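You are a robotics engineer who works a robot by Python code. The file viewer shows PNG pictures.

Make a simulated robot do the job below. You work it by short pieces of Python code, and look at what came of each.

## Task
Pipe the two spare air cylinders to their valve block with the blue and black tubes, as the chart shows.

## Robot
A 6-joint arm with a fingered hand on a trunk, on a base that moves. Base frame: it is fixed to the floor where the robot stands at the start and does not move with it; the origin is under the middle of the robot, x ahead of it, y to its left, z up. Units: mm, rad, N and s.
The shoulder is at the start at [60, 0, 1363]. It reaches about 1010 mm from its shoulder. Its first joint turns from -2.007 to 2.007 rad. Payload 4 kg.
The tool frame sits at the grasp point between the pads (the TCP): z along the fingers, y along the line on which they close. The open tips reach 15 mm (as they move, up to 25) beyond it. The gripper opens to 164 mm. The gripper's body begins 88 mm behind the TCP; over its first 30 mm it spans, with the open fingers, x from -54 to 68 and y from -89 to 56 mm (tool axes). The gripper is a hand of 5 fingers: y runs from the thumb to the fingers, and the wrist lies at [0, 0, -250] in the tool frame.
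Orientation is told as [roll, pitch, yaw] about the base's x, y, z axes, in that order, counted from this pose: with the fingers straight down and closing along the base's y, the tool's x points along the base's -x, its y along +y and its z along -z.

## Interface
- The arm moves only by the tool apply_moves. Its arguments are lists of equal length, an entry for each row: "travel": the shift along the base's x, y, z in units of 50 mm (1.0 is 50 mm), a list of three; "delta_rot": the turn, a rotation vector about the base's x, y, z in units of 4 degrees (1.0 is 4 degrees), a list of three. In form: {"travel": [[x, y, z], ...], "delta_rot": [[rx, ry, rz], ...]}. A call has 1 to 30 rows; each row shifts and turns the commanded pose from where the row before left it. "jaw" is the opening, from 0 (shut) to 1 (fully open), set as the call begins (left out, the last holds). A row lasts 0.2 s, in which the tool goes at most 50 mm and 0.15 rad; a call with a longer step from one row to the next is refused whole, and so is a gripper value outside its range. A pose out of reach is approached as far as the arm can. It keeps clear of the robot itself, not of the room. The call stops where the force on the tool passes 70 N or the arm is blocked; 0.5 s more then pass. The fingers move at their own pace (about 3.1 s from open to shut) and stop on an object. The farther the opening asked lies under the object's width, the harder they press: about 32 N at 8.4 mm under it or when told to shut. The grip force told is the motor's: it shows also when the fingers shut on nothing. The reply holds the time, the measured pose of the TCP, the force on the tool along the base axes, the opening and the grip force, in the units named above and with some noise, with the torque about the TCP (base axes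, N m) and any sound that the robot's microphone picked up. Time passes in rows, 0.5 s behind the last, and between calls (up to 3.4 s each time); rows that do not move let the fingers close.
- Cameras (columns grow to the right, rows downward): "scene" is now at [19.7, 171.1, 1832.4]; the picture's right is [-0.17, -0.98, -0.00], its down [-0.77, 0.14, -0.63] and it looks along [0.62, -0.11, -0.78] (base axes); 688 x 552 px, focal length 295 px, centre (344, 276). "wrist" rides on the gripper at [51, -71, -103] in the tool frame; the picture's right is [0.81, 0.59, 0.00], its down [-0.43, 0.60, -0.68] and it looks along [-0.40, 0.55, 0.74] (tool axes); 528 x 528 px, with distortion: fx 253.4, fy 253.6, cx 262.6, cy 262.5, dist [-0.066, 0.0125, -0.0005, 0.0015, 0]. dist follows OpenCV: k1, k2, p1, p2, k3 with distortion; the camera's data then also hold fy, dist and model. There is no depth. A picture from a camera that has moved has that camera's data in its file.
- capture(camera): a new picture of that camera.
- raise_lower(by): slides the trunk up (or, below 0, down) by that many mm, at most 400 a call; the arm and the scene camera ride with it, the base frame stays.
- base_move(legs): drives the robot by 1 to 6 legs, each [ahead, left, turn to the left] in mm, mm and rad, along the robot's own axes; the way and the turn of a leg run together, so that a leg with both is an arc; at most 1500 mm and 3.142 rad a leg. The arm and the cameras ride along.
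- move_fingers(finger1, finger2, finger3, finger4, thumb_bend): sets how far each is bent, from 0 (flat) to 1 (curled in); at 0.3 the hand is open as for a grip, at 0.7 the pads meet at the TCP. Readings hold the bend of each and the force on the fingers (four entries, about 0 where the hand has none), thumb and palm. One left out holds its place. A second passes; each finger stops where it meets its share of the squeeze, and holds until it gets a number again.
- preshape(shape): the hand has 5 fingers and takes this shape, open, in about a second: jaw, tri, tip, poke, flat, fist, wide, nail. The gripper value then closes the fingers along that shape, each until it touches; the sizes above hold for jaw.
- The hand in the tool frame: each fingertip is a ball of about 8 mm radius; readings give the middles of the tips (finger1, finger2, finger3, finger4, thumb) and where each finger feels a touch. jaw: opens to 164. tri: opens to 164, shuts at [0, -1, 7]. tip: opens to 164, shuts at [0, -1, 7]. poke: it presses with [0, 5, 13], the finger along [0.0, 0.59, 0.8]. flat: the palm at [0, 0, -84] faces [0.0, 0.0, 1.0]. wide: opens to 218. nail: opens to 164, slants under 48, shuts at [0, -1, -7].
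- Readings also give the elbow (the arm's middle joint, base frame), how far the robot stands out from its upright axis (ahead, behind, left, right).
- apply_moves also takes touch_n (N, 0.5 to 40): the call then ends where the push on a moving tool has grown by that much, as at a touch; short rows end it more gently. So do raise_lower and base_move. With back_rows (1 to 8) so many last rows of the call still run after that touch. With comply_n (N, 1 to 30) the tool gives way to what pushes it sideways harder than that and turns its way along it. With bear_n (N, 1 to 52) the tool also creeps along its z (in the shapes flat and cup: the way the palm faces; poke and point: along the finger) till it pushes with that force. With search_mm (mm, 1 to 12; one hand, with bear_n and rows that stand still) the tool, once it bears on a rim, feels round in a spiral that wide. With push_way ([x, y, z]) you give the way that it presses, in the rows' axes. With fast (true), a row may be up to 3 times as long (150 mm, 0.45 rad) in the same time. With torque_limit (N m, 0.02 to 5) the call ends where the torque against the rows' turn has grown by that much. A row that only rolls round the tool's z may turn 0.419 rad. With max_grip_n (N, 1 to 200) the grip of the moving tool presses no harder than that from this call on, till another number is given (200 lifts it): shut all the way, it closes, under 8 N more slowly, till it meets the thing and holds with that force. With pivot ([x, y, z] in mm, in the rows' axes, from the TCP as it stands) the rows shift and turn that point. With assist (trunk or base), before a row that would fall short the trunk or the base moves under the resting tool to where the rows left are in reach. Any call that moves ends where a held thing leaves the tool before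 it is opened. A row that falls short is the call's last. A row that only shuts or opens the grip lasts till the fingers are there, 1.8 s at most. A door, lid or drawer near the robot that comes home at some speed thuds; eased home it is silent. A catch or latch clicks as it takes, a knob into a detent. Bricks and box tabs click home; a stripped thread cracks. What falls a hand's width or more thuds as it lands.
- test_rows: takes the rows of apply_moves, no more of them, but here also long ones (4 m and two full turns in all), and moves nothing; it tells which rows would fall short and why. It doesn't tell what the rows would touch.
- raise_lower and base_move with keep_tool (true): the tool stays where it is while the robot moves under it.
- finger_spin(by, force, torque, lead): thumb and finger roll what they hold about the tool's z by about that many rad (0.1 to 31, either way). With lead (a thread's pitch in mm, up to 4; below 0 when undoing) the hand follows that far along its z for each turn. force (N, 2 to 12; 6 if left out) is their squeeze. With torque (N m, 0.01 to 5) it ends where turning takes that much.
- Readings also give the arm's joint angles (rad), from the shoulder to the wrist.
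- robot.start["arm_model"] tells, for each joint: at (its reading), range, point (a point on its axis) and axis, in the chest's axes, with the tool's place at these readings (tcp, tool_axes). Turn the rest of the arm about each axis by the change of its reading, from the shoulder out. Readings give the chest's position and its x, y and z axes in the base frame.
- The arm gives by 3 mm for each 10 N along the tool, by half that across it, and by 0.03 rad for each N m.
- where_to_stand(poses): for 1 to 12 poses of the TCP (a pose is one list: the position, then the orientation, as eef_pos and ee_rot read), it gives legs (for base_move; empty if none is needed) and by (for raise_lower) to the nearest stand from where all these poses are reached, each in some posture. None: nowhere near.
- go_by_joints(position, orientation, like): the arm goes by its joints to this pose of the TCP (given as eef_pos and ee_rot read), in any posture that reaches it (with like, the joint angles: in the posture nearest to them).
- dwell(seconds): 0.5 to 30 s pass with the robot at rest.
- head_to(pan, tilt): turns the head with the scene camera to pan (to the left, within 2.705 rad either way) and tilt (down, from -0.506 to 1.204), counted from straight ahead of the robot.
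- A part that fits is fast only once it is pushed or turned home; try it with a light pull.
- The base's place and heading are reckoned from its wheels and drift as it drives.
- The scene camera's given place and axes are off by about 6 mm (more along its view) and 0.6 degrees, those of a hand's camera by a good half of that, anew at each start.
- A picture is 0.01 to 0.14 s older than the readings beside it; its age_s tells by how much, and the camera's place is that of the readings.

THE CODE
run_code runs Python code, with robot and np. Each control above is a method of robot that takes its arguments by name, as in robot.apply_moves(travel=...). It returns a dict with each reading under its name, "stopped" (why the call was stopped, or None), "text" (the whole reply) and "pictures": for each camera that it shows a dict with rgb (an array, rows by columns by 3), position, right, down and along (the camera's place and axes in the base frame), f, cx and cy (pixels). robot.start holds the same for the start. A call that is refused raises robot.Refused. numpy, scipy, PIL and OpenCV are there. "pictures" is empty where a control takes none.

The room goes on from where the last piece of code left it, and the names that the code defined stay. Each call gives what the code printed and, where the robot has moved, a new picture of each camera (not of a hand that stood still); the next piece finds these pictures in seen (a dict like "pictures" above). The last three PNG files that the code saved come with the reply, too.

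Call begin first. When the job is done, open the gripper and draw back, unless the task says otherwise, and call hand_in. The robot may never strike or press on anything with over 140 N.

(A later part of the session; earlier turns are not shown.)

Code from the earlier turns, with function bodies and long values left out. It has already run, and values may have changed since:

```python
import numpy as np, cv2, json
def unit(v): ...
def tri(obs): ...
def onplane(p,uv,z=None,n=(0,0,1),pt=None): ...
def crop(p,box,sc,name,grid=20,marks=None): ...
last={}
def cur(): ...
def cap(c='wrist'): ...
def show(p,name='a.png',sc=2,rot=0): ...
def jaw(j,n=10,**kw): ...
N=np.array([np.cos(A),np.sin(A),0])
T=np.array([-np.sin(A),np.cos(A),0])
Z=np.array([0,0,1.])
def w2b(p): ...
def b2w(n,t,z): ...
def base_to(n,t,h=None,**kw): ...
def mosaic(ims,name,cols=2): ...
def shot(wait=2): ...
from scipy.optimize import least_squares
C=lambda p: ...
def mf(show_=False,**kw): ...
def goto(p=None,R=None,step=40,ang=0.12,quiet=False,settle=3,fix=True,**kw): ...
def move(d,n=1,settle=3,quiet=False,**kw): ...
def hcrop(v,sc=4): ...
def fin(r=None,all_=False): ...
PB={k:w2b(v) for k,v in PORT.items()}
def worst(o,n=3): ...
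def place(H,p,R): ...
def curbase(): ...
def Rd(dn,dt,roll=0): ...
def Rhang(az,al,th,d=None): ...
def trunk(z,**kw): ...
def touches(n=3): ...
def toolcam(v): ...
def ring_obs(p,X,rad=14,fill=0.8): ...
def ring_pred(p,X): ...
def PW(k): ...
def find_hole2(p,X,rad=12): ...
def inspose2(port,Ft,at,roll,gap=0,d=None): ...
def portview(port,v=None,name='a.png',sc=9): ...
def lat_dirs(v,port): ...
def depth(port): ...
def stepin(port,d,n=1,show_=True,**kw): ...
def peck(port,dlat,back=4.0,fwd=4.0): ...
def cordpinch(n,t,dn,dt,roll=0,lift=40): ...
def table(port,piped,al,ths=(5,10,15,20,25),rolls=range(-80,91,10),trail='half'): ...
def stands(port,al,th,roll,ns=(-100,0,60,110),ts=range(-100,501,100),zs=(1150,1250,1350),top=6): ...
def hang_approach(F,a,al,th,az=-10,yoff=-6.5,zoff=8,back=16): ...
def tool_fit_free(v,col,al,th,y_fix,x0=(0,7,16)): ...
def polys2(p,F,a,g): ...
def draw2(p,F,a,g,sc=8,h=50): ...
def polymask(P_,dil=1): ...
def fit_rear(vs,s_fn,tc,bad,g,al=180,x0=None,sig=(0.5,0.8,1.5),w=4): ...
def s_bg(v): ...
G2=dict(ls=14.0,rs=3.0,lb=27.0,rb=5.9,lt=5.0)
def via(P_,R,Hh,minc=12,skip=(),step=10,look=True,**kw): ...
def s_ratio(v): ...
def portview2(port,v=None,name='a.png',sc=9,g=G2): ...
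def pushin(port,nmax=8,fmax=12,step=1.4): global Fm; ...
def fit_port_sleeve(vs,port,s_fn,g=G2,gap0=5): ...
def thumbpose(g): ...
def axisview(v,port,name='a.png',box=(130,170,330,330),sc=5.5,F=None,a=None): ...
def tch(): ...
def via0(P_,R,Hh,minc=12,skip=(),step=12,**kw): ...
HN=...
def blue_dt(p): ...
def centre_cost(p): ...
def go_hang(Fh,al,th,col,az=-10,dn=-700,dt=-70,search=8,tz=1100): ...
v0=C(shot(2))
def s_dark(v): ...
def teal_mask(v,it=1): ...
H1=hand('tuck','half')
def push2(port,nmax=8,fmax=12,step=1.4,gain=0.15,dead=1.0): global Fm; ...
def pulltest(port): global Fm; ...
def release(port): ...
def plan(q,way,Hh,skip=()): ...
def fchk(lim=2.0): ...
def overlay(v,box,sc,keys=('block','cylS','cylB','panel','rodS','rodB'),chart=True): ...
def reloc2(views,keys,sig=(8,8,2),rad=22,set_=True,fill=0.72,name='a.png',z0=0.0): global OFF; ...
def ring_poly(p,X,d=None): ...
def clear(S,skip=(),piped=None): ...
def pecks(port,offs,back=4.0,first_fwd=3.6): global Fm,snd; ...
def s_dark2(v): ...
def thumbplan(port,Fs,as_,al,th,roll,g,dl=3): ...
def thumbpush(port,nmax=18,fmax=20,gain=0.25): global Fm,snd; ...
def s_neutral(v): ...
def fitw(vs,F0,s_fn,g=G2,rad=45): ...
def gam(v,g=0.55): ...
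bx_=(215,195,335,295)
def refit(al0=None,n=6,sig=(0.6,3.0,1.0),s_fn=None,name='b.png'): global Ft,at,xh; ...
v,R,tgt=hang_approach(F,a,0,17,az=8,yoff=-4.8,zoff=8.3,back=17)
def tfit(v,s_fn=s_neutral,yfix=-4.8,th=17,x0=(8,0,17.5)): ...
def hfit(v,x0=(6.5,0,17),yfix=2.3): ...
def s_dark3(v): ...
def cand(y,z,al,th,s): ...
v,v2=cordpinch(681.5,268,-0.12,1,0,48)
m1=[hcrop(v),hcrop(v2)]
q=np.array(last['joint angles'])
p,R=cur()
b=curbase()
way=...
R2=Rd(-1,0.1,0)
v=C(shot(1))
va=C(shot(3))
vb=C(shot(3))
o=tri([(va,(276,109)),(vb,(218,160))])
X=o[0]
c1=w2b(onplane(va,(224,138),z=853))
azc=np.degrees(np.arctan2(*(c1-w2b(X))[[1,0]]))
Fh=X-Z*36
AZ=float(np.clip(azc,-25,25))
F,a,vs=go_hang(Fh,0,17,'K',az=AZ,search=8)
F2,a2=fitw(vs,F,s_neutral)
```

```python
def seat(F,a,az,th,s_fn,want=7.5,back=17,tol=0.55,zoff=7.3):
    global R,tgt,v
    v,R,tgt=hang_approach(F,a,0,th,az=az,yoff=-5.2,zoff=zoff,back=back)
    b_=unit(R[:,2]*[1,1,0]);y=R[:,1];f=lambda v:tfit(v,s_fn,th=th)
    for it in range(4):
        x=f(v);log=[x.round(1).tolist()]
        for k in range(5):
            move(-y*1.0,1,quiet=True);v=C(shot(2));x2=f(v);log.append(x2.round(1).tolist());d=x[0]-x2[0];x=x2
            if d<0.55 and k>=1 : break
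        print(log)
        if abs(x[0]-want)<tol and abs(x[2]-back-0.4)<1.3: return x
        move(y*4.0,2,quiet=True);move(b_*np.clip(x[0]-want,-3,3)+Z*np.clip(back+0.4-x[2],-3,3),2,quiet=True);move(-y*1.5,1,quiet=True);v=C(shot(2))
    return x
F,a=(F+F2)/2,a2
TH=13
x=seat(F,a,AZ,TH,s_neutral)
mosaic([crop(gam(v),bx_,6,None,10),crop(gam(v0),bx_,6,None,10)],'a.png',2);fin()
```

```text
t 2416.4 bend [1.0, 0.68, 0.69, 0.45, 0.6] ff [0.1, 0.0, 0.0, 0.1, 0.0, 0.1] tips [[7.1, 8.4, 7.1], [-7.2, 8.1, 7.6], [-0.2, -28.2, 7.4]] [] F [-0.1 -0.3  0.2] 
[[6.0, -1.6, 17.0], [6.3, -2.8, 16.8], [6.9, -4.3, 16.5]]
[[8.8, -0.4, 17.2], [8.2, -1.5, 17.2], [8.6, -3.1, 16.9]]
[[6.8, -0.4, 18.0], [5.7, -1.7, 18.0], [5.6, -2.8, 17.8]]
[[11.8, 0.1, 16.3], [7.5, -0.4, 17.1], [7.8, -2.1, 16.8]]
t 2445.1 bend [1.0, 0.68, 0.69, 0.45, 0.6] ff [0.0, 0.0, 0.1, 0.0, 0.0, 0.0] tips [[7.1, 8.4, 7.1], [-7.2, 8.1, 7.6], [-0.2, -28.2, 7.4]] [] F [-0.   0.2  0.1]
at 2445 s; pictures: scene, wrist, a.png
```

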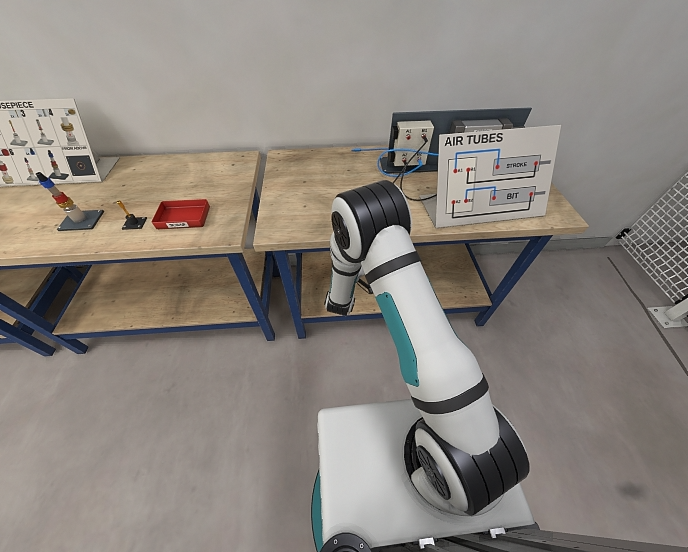

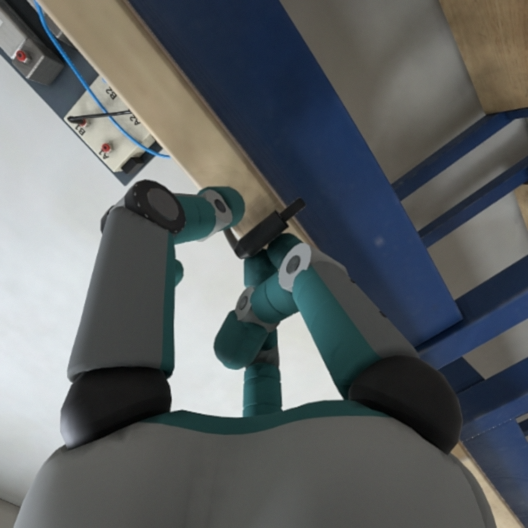

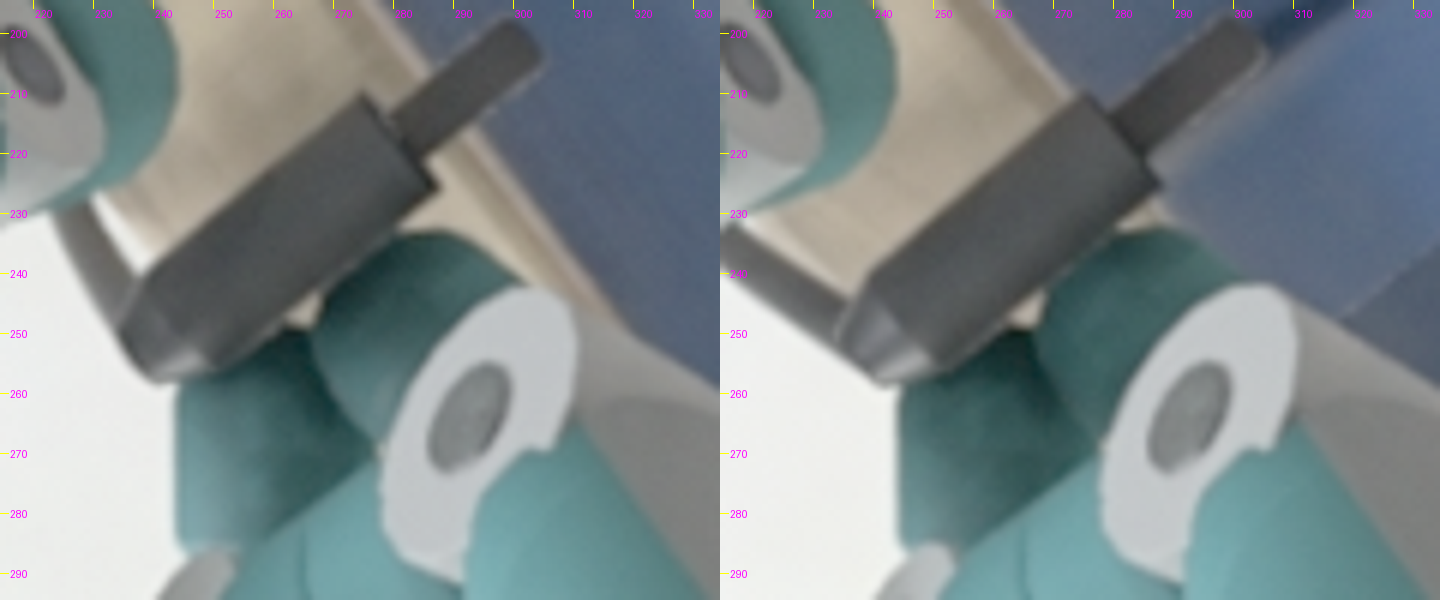

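```python
move(R[:,1]*0.7,1,quiet=True)
for i in range(3): mf(thumb_bend=0.70);fin()
ims=[]
for i in range(2):
    v=C(shot(1));ims.append(crop(gam(v),bx_,6,None,10))
    print(touches(10).round(1).tolist(),[last['finger forces'][i] for i in (1,2,4)])
mosaic(ims,'a.png',2)
```

```text
t 2447.4 bend [1.0, 0.66, 0.65, 0.45, 0.7] ff [0.0, 5.6, 5.7, 0.0, 9.9, 0.0] tips [[6.9, 13.2, 8.9], [-6.9, 12.9, 9.2], [-0.8, -8.9, 7.9]] ['touch: [-, [5.8, 8.2, 9.4], [-5.9, 8.5, 8.9], -, [-0.6, -4.9, 8.4]]'] F [ 0.   0.3 -0.1] 
t 2448.3 bend [1.0, 0.66, 0.65, 0.45, 0.69] ff [0.0, 8.3, 7.5, 0.0, 15.5, 0.0] tips [[8.1, 12.0, 8.8], [-6.9, 12.9, 9.2], [0.1, -8.6, 7.4]] ['touch: [-, [7.5, 6.8, 7.8], [-7.2, 7.6, 7.2], -, [-0.4, -5.1, 6.9]]'] F [-0.1  0.1 -0. ] 
t 2449.2 bend [1.0, 0.66, 0.65, 0.45, 0.69] ff [0.1, 8.2, 7.3, 0.0, 15.5, 0.0] tips [[8.1, 12.0, 8.8], [-6.9, 12.9, 9.2], [0.1, -8.6, 7.4]] ['touch: [-, [6.7, 6.5, 7.8], [-6.7, 8.1, 7.3], -, [0.4, -5.0, 7.2]]'] F [ 0.  -0.3  0.3] 
[[7.0, 7.2, 8.0], [-6.9, 7.9, 7.2], [0.2, -5.0, 6.6]] [8.3, 7.4, 15.5]
[[7.1, 6.9, 7.9], [-7.2, 8.1, 7.1], [0.0, -5.1, 7.3]] [8.3, 7.4, 15.5]
at 2460 s; pictures: scene, wrist, a.png
```

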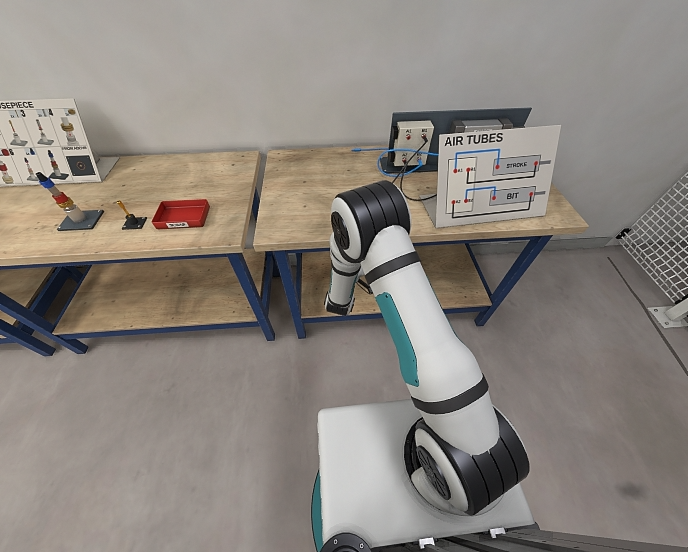

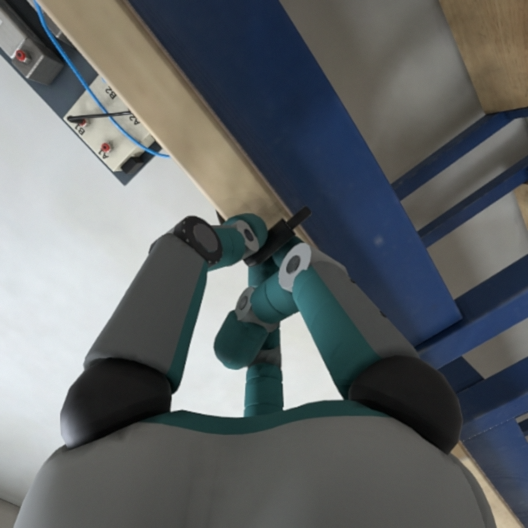

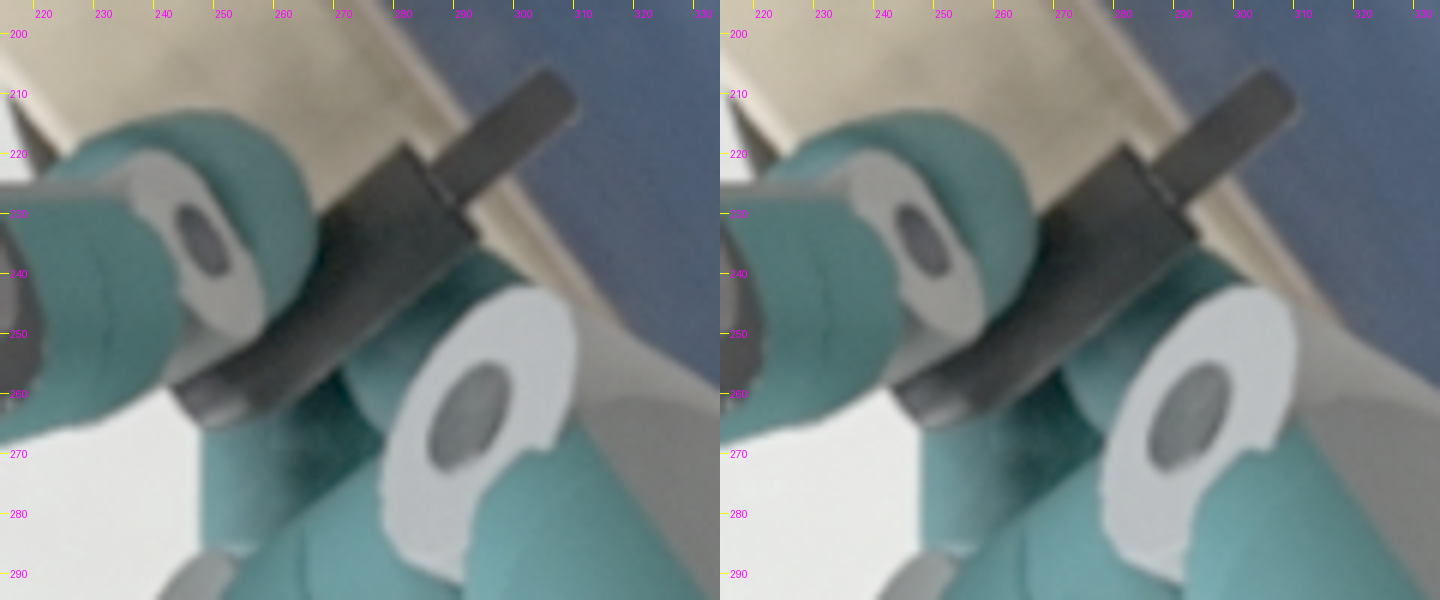

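```python
move(Z*150,15,quiet=True);fchk()
OFF=np.array([-3.,-14,0]);BJ=PW('B1')-N*33
Ft,at=cand(1.6,7,-3,14,17.2)
q=np.array(last['joint angles']);p,R=cur();b0=curbase()
Rh=Rhang(-5,0,13);pI,RI=inspose2('Sr',Ft,at,-65,gap=24);print(w2b(pI))
b1=(b0[0],b0[1],0,1250);b2=(-100,0,0,1300);b3=(-100,-500,0,1300);b4=(-15,-940,0,1300)
way=[(p,R,b0),(b2w(480,60,1030),Rh,b0),(b2w(480,60,1030),Rh,b1),(b2w(570,20,1100),Rh,b1),(b2w(570,20,1100),Rh,b2),(b2w(655,-20,1210),Rh,b2),(b2w(655,-520,1210),Rh,b3),
     (b2w(665,-520,1215),Rhang(25,0,13),b3),(b2w(665,-520,1215),Rhang(25,0,13),b4),(b2w(680,-535,1200),RI,b4),(b2w(690,-545,1080),RI,b4),(pI,RI,b4)]
plan(q,way,H1,skip=('Sr',))
```

```text
[ 698.69 -534.   1025.63]
[ 480.   60. 1030.] (np.float64(-337.45043314003357), np.float64(26.62057801032359), -0.0030000000000000027, np.float64(1100.2)) tether 349  q [-0.11  0.59  0.    1.85  0.31 -0.67 -1.77] margin 0.42 jump 0.03 [('table', 124.2), ('chart2', 207.5), ('chart1', 235.4)]
[ 480.   60. 1030.] (np.float64(-337.45043314003357), np.float64(26.62057801032359), 0, 1250) tether 349  q [-0.11  0.92  0.    1.76  0.24 -0.9  -1.68] margin 0.52 jump 0.02 [('table', 140.9), ('chart2', 207.5), ('chart1', 235.4)]
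[ 570.   20. 1100.] (np.float64(-337.45043314003357), np.float64(26.62057801032359), 0, 1250) tether 275  q [-0.02  0.93  0.    1.48  0.19 -0.62 -1.7 ] margin 0.52 jump 0.02 [('table', 140.9), ('chart2', 150.6), ('sol1', 210.5)]
[ 570.   20. 1100.] (-100, 0, 0, 1300) tether 275  q [-0.11  0.7   0.    2.26  0.21 -1.16 -1.61] margin 0.26 jump 0.07 [('chart2', 150.6), ('table', 204.2), ('sol1', 210.5)]
[ 655.  -20. 1210.] (-100, 0, 0, 1300) tether 269  q [-0.    0.51  0.    2.07  0.12 -0.79 -1.64] margin 0.26 jump 0.02 [('chart2', 108.5), ('block', 185.0), ('sol1', 189.0)]
[ 655. -520. 1210.] (-100, -500, 0, 1300) tether 372  q [-0.    0.51  0.    2.07  0.12 -0.79 -1.64] margin 0.49 jump 0.0 [('chart2', 55.8), ('chart1', 78.3), ('gusL', 98.8)]
[ 665. -520. 1215.] (-100, -500, 0, 1300) tether 373  q [ 0.25  0.59  0.    1.91 -0.92 -0.89 -1.06] margin 0.49 jump 0.07 [('chart1', 58.3), ('chart2', 58.3), ('gusR', 110.4)]
[ 665. -520. 1215.] (-15, -940, 0, 1300) tether 373  q [-0.67  0.61  0.    1.88  0.35 -0.71 -1.79] margin 0.49 jump 0.09 [('chart1', 58.8), ('chart2', 58.8), ('gusR', 123.4)]
[ 680. -535. 1200.] (-15, -940, 0, 1300) tether 377  q [-0.31  0.75  0.    1.52 -1.56 -0.87 -2.2 ] margin 0.52 jump 0.14 [('chart2', 45.2), ('chart1', 45.7), ('gusR', 111.1)]
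[ 690. -545. 1080.] (-15, -940, 0, 1300) tether 346  q [-0.29  0.99  0.    1.44 -1.45 -0.89 -2.41] margin 0.52 jump 0.02 [('chart2', 9.4), ('chart1', 9.7), ('cylS', 51.5)]
[ 699. -534. 1026.] (-15, -940, 0, 1300) tether 330  q [-0.3   1.13  0.    1.32 -1.41 -0.89 -2.44] margin 0.52 jump 0.01 [('chart2', 9.4), ('chart1', 9.7), ('cylS', 38.7)]
at 2464 s; pictures: scene, wrist
```

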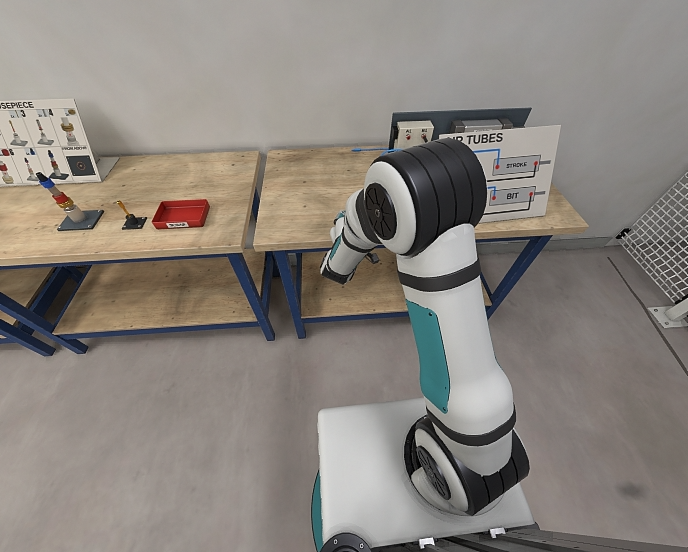

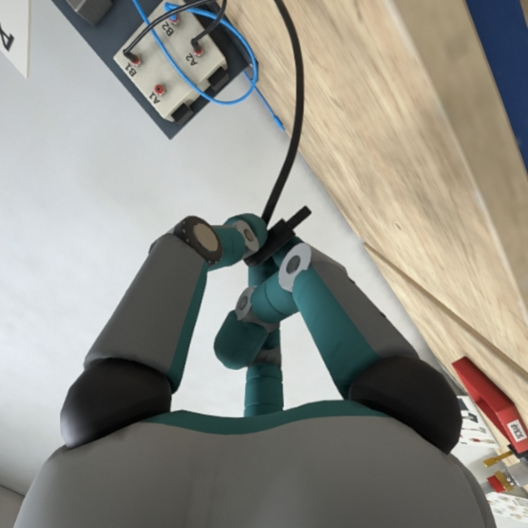

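```python
via(b2w(480,70,1040),Rh,H1,step=15,look=False)
xh=np.array([1.6,7,-3,14,17.2]);refit(None,6,sig=(0.4,1.0,1.0),name='b.png')
trunk(1250,keep_tool=True);fchk()
via(b2w(550,50,1130),Rh,H1,step=15,look=False)
base_to(-100,30,keep_tool=True);fchk();trunk(1300,keep_tool=True);fchk()
v=via(b2w(640,10,1230),Rh,H1,step=15);fin();show(v,'a.png',2)
```

```text
q [-0.13  0.58  0.    1.85  0.34 -0.65 -1.8 ] margin 0.42 jump 0.03 [('table', 124.2), ('chart2', 218.2), ('chart1', 248.9)]
prior [ 1.7  7.3 -4.6] fit y,z,al,th,s [ 2.   6.4 -6.1 13.3 18. ] -1035.8
  q [-0.08  0.83  0.    1.58  0.27 -0.62 -1.76] margin 0.53 jump 0.02 [('table', 150.5), ('chart2', 189.2), ('chart1', 249.9)]
base (array([-100.38,   30.71]), 0.119) None tcp [ 550.79   50.31 1130.2 ]
  q [ 0.01  0.44  0.    2.13  0.12 -0.77 -1.64] margin 0.22 jump 0.03 [('chart2', 147.4), ('block', 223.3), ('sol1', 226.7)]
t 2488.4 bend [1.0, 0.66, 0.65, 0.45, 0.69] ff [0.0, 8.4, 7.2, 0.0, 16.0, 0.0] tips [[8.1, 12.0, 8.8], [-6.9, 12.9, 9.2], [0.1, -8.6, 7.4]] ['touch: [-, [6.8, 6.4, 9.4], [-5.9, 8.2, 6.8], -, [0.2, -3.8, 6.7]]'] F [ 0.   0.4 -0.2]
at 2489 s; pictures: scene, wrist, b.png, a.png
```

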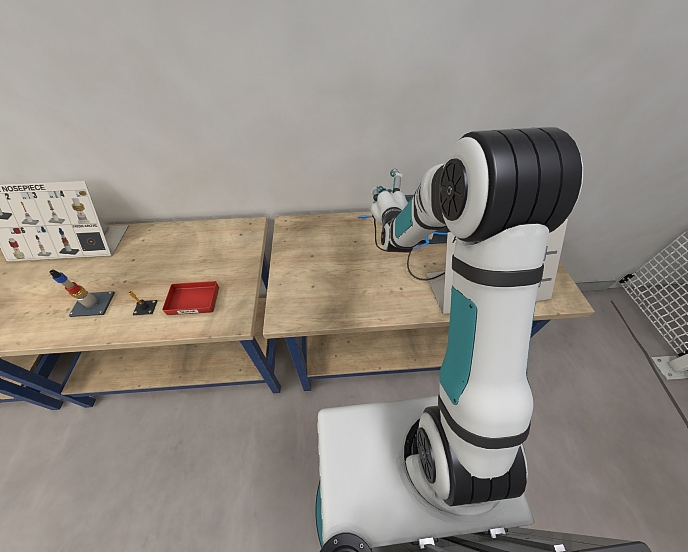

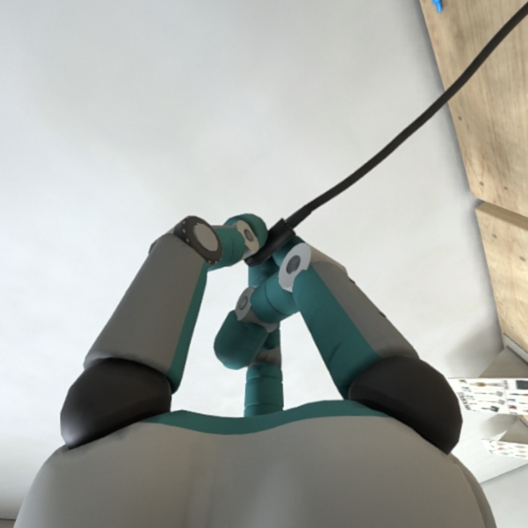

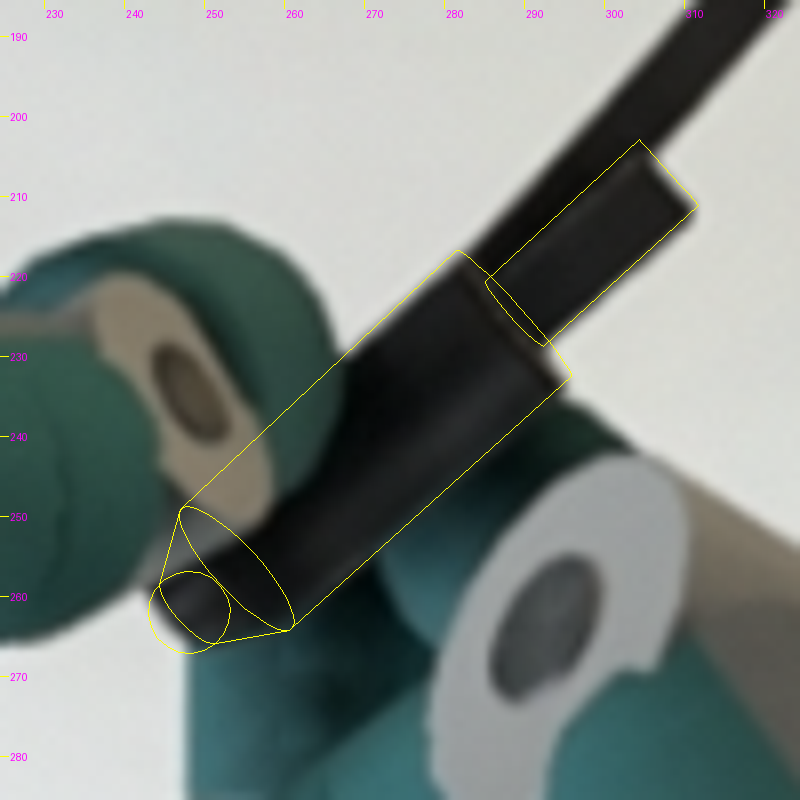

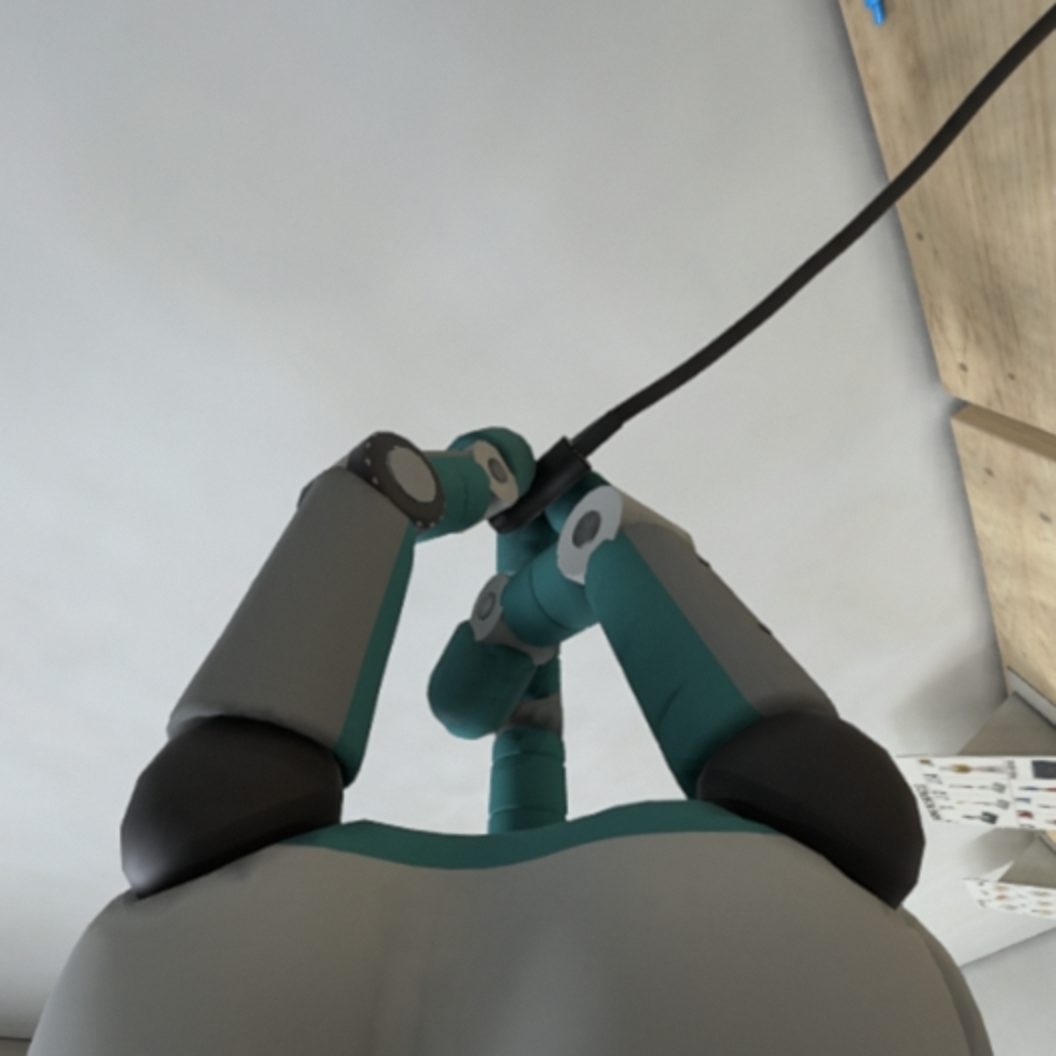

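```python
trunk(1440);fchk();p,R=cur()
via(b2w(655,10,1410),Rh,H1,step=15,look=False)
base_to(-100,-200);fchk();s1=cap('scene')
base_to(-100,-480);fchk();fin()
v=C(shot(2));s2=cap('scene')
mosaic([crop(s1,(250,130,550,380),2.5,None,0),crop(s2,(200,130,500,380),2.5,None,0)],'a.png',2)
```

```text
q [ 0.01  0.37  0.    2.08  0.14 -0.66 -1.66] margin 0.44 jump 0.01 [('chart2', 247.2), ('wall', 329.0), ('panel', 334.3)]
base (array([-103.09, -198.04]), 0.113) None tcp [ 653.61 -215.98 1410.4 ]
base (array([ -97.36, -480.08]), 0.119) None tcp [ 658.56 -500.55 1410.  ]
t 2498.2 bend [1.0, 0.66, 0.65, 0.45, 0.69] ff [0.0, 8.2, 7.2, 0.0, 16.1, 0.1] tips [[8.1, 12.0, 8.8], [-6.9, 12.9, 9.2], [-0.5, -10.0, 5.9]] ['touch: [-, [8.7, 7.1, 8.7], [-6.2, 8.3, 6.4], -, [0.4, -4.3, 7.7]]'] F [-0.1 -0.5 -0.3]
at 2500 s; pictures: scene, wrist, a.png
```

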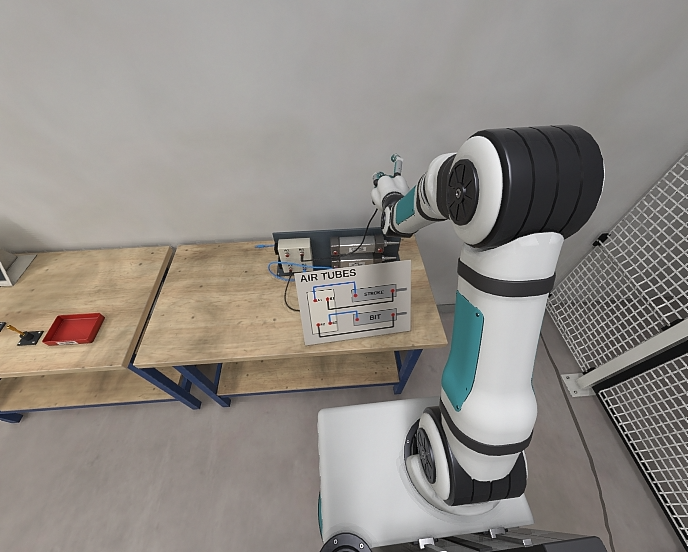

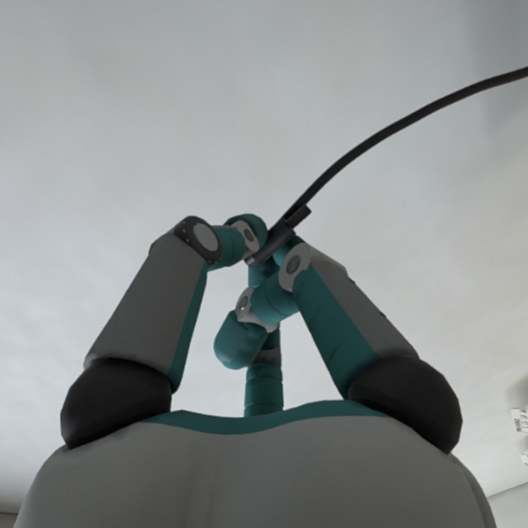

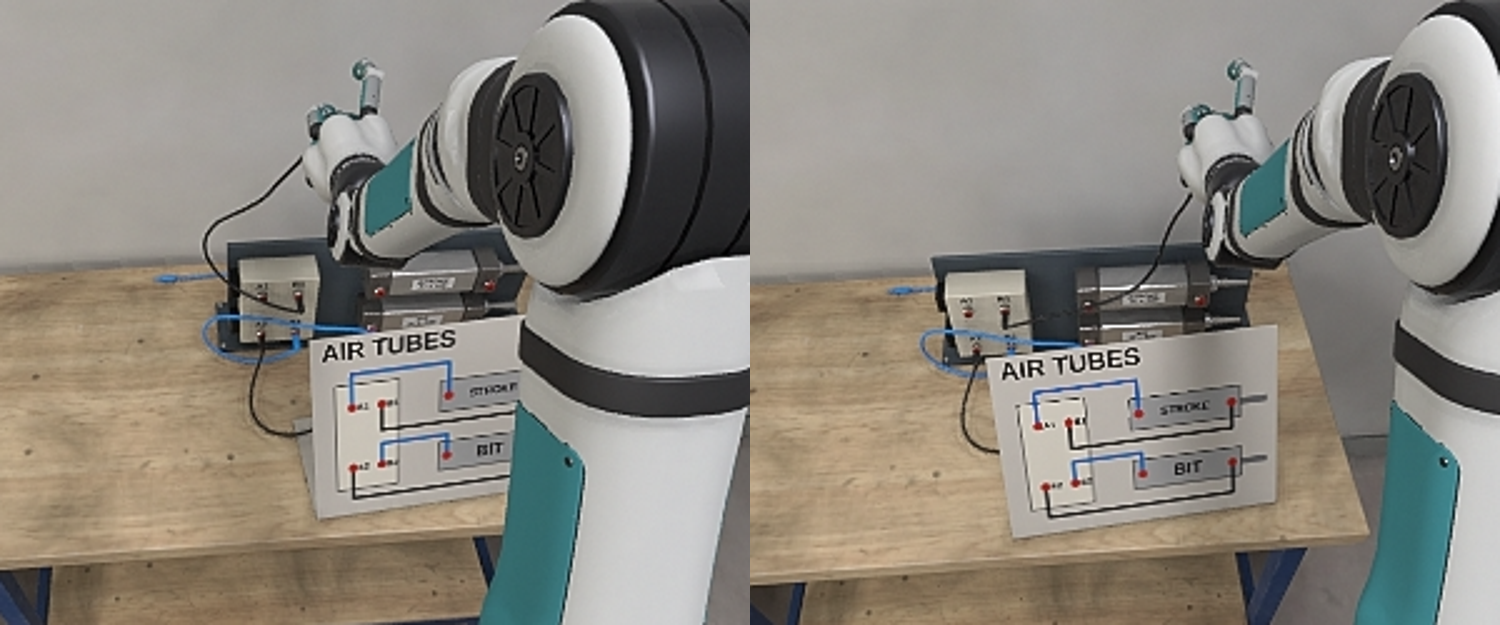

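```python
trunk(1300);fchk()
via(b2w(660,-520,1250),Rhang(25,0,13),H1,step=12,look=False)
base_to(-15,-940,keep_tool=True);fchk();fin()
pI,RI=inspose2('Sr',Ft,at,-65,gap=24)
v=via(b2w(680,-545,1225),RI,H1,step=10,ang=0.08);fin()
overlay(v,(128,40,528,440),2.5).save('a.png')
```

```text
q [ 0.3   0.51  0.    1.93 -1.01 -0.87 -0.98] margin 0.48 jump 0.09 [('chart1', 91.9), ('chart2', 91.9), ('gusR', 156.4)]
base (array([ -17.35, -943.96]), 0.12) None tcp [ 660.23 -516.84 1250.  ]
t 2515.1 bend [1.0, 0.65, 0.65, 0.45, 0.69] ff [0.0, 8.3, 7.6, 0.0, 16.2, 0.0] tips [[8.7, 11.6, 9.1], [-6.9, 12.9, 9.2], [-0.5, -10.0, 5.9]] ['touch: [-, [7.7, 7.0, 8.7], [-5.5, 8.6, 8.1], -, [0.8, -4.3, 7.3]]'] F [ 0.   0.4 -0.4] 
  q [-0.29  0.71  0.    1.52 -1.62 -0.89 -2.09] margin 0.52 jump 0.16 [('chart1', 75.8), ('chart2', 75.8), ('gusR', 141.4)]
t 2523.4 bend [1.0, 0.65, 0.65, 0.45, 0.69] ff [0.0, 8.3, 5.9, 0.1, 16.0, 0.0] tips [[8.7, 11.6, 9.1], [-8.0, 13.4, 9.4], [-0.5, -10.0, 5.9]] ['touch: [-, [9.0, 6.2, 8.8], [-6.1, 8.4, 8.0], -, [1.3, -3.6, 6.8]]'] F [ 0.3 -0.1 -0.6]
at 2523 s; pictures: scene, wrist, a.png
```

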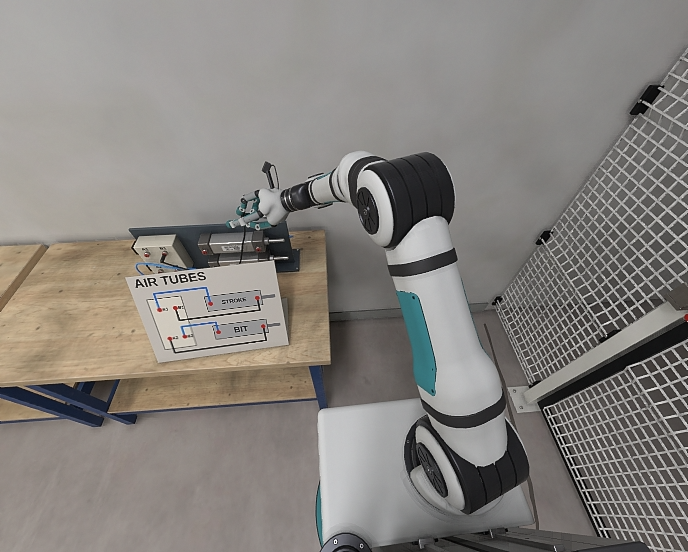

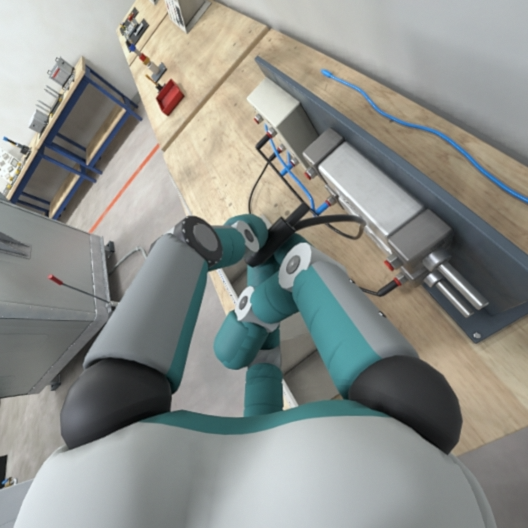

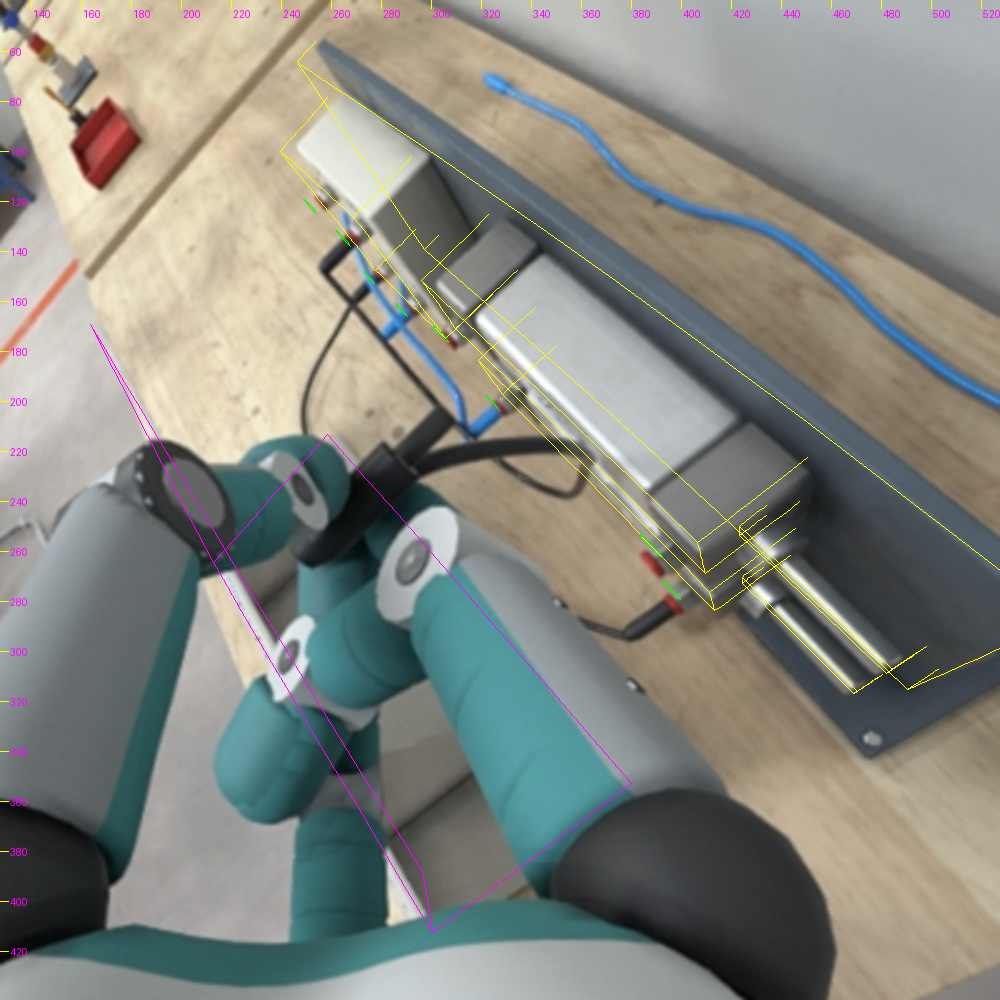

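```python
def reloc3(views,keys,piv,rad=12,fill=0.6,name='a.png'):
    ob=[]
    for j,p in enumerate(views):
        for k in keys:
            o=ring_obs(p,PW(k),rad,fill)
            if o is not None and 0.6<o[1]<1.5: ob.append((p,k,o[0],j,o[1],0.3+0.6*253/np.linalg.norm(PW(k)-p['position'])))
    def P(k,x):
        d=PB[k]-PB[piv];return b2w(*(PB[k]+x[:3]+x[3]*0.001*np.array([-d[1],d[0],0])))
    def f(x): return np.r_[np.concatenate([(ring_pred(p,P(k,x))-uv)/w for p,k,uv,_,_,w in ob]),(x-np.r_[OFF[:2],0,0])/np.array([8,8,1.5,30])]
    s=least_squares(f,np.r_[OFF,0]+0.01,jac=lambda x:np.array([(f(x+e*0.3)-f(x-e*0.3))/0.6 for e in np.eye(4)]).T,loss='soft_l1',f_scale=1.5)
    print('offset,yaw(mrad)',s.x.round(1),'sd',np.sqrt(np.diag(np.linalg.inv(s.jac.T@s.jac))).round(1),[(j,k,round(ar,2),(r_*w).round(1).tolist()) for (p,k,uv,j,ar,w),r_ in zip(ob,s.fun[:-4].reshape(-1,2))])
    if name: mosaic([crop(p,(int(uv[0])-18,int(uv[1])-18,int(uv[0])+19,int(uv[1])+19),5,None,0,uv) for p,k,uv,_,_,_ in ob],name,7)
    return s.x
OFF=np.array([-7.,-18,0]);va=v
vb=via(b2w(700,-585,1170),RI,H1,step=10);fin()
x=reloc3([va,vb],['Sr','Sc','A1'],'Sr',name='b.png')
overlay(vb,(128,40,528,440),2.5).save('a.png')
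```

```text
q [-0.22  0.82  0.    1.48 -1.6  -0.94 -2.18] margin 0.47 jump 0.01 [('chart1', 66.2), ('chart2', 66.2), ('cylS', 113.6)]
t 2527.4 bend [1.0, 0.65, 0.65, 0.45, 0.69] ff [0.1, 8.3, 5.5, 0.1, 15.9, 0.1] tips [[8.7, 11.6, 9.1], [-8.0, 13.4, 9.4], [-0.5, -10.0, 5.9]] ['touch: [-, [9.0, 7.3, 8.7], [-6.3, 7.5, 7.7], -, [1.5, -3.7, 6.9]]'] F [ 0.2  0.2 -0.1] 
offset,yaw(mrad) [ -7.8 -21.5  -0.    0. ] sd [ 0.7  0.9  1.5 30. ] [(0, 'Sr', 0.74, [-0.3, 0.5]), (1, 'Sr', 0.81, [0.3, -0.5])]
at 2527 s; pictures: scene, wrist, b.png, a.png
```

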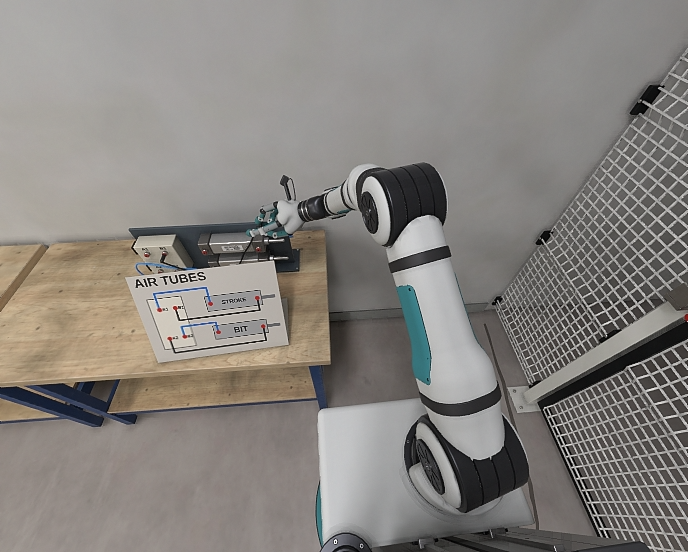

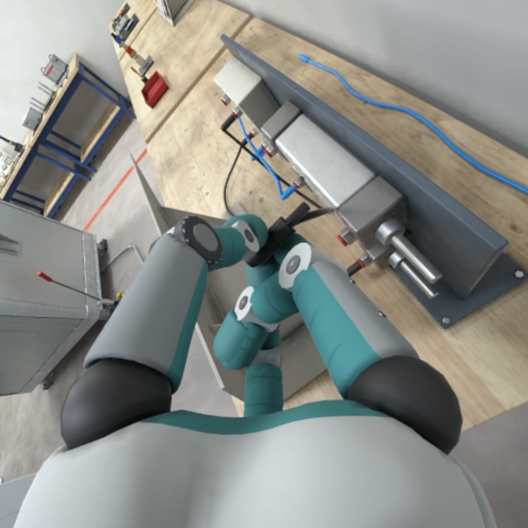

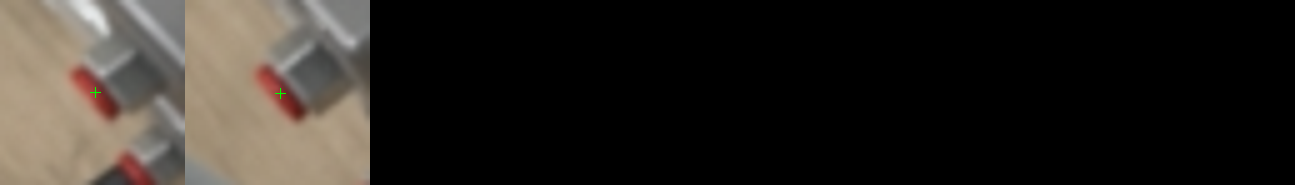

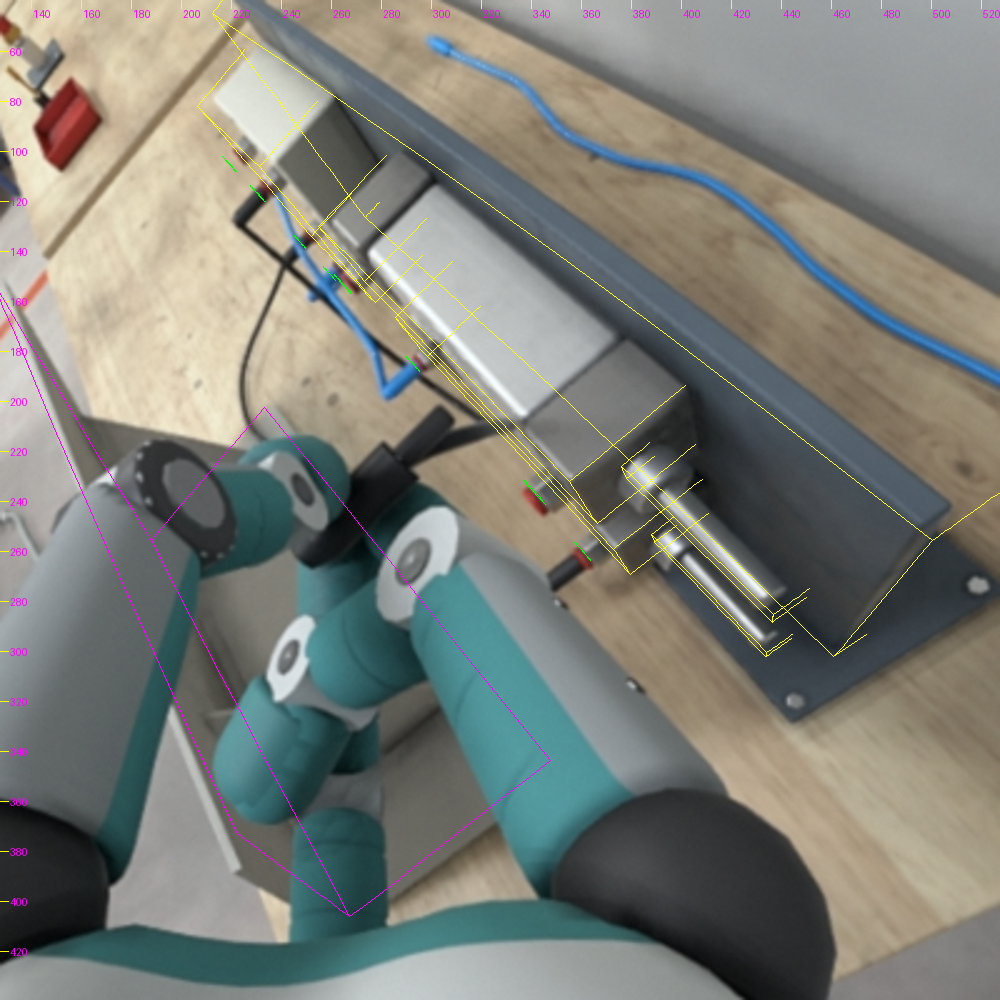

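```python
OFF=x[:3].copy();port='Sr';DN=unit(N-0.02*T)
tc=touches(4);print(tc.round(1))
vm=gam(C(shot(1)),0.6)
ims=[draw2(toolcam(vm),*cand(*c),G2,6,45) for c in ((2,6.4,-6.1,13.3,18),(2,7.5,-7,16,17.8),(2,8,-8,16,17.5),(2,8,-7,20,17.5))]
mosaic(ims,'a.png',2)
for roll in (-65,-72,-80):
    pI,RI2=inspose2(port,Ft,at,roll,gap=24,d=DN)
    print(roll,w2b(pI).round(),worst(clear(place(H1,pI,RI2),skip=(port,))),worst(clear(place(H1,pI+N*26,RI2),skip=(port,))))
    for n_,t_ in ((700,-590),(708,-600),(700,-620)):
        print('   ',n_,t_,[(lambda w:(w[0][:6],round(w[1])))(worst(clear(place(H1,b2w(n_,t_,z_),RI2)),1)[0]) for z_ in (1150,1120,1090,1060,1030)])
```

```text
[[ 9.   7.2  8.9]
 [-5.6  8.   8.1]
 [ 0.8 -4.2  6.6]]
-65 [ 693. -541. 1026.] [('chart1', 28.5), ('chart2', 31.1), ('cylS', 40.4)] [('cylS', 14.4), ('nutS', 28.0), ('rodS', 33.0)]
    700 -590 [('chart1', 58), ('chart1', 40), ('chart1', 25), ('chart1', 30), ('Sr', 41)]
    708 -600 [('chart2', 66), ('chart1', 46), ('chart1', 34), ('chart1', 39), ('cylS', 43)]
    700 -620 [('chart1', 59), ('chart1', 40), ('chart1', 32), ('chart1', 39), ('chart1', 51)]
-72 [ 693. -541. 1025.] [('chart1', 35.2), ('cylS', 40.4), ('chart2', 41.7)] [('cylS', 14.4), ('nutS', 27.9), ('rodS', 31.0)]
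    700 -590 [('chart1', 56), ('chart1', 38), ('chart1', 25), ('chart1', 32), ('Sr', 42)]
    708 -600 [('chart1', 66), ('chart1', 45), ('chart1', 34), ('chart1', 40), ('cylS', 44)]
    700 -620 [('chart1', 60), ('chart1', 40), ('chart1', 33), ('chart1', 41), ('rodS', 54)]
-80 [ 693. -541. 1024.] [('cylS', 40.2), ('chart1', 41.9), ('chart2', 48.5)] [('cylS', 14.3), ('rodS', 26.4), ('nutS', 28.0)]
    700 -590 [('chart1', 54), ('chart1', 36), ('chart1', 25), ('chart1', 34), ('Sr', 42)]
    708 -600 [('chart1', 64), ('chart1', 44), ('chart1', 35), ('chart1', 43), ('rodS', 43)]
    700 -620 [('chart1', 61), ('chart1', 41), ('chart1', 34), ('chart1', 43), ('rodS', 54)]
at 2530 s; pictures: scene, wrist, a.png
```

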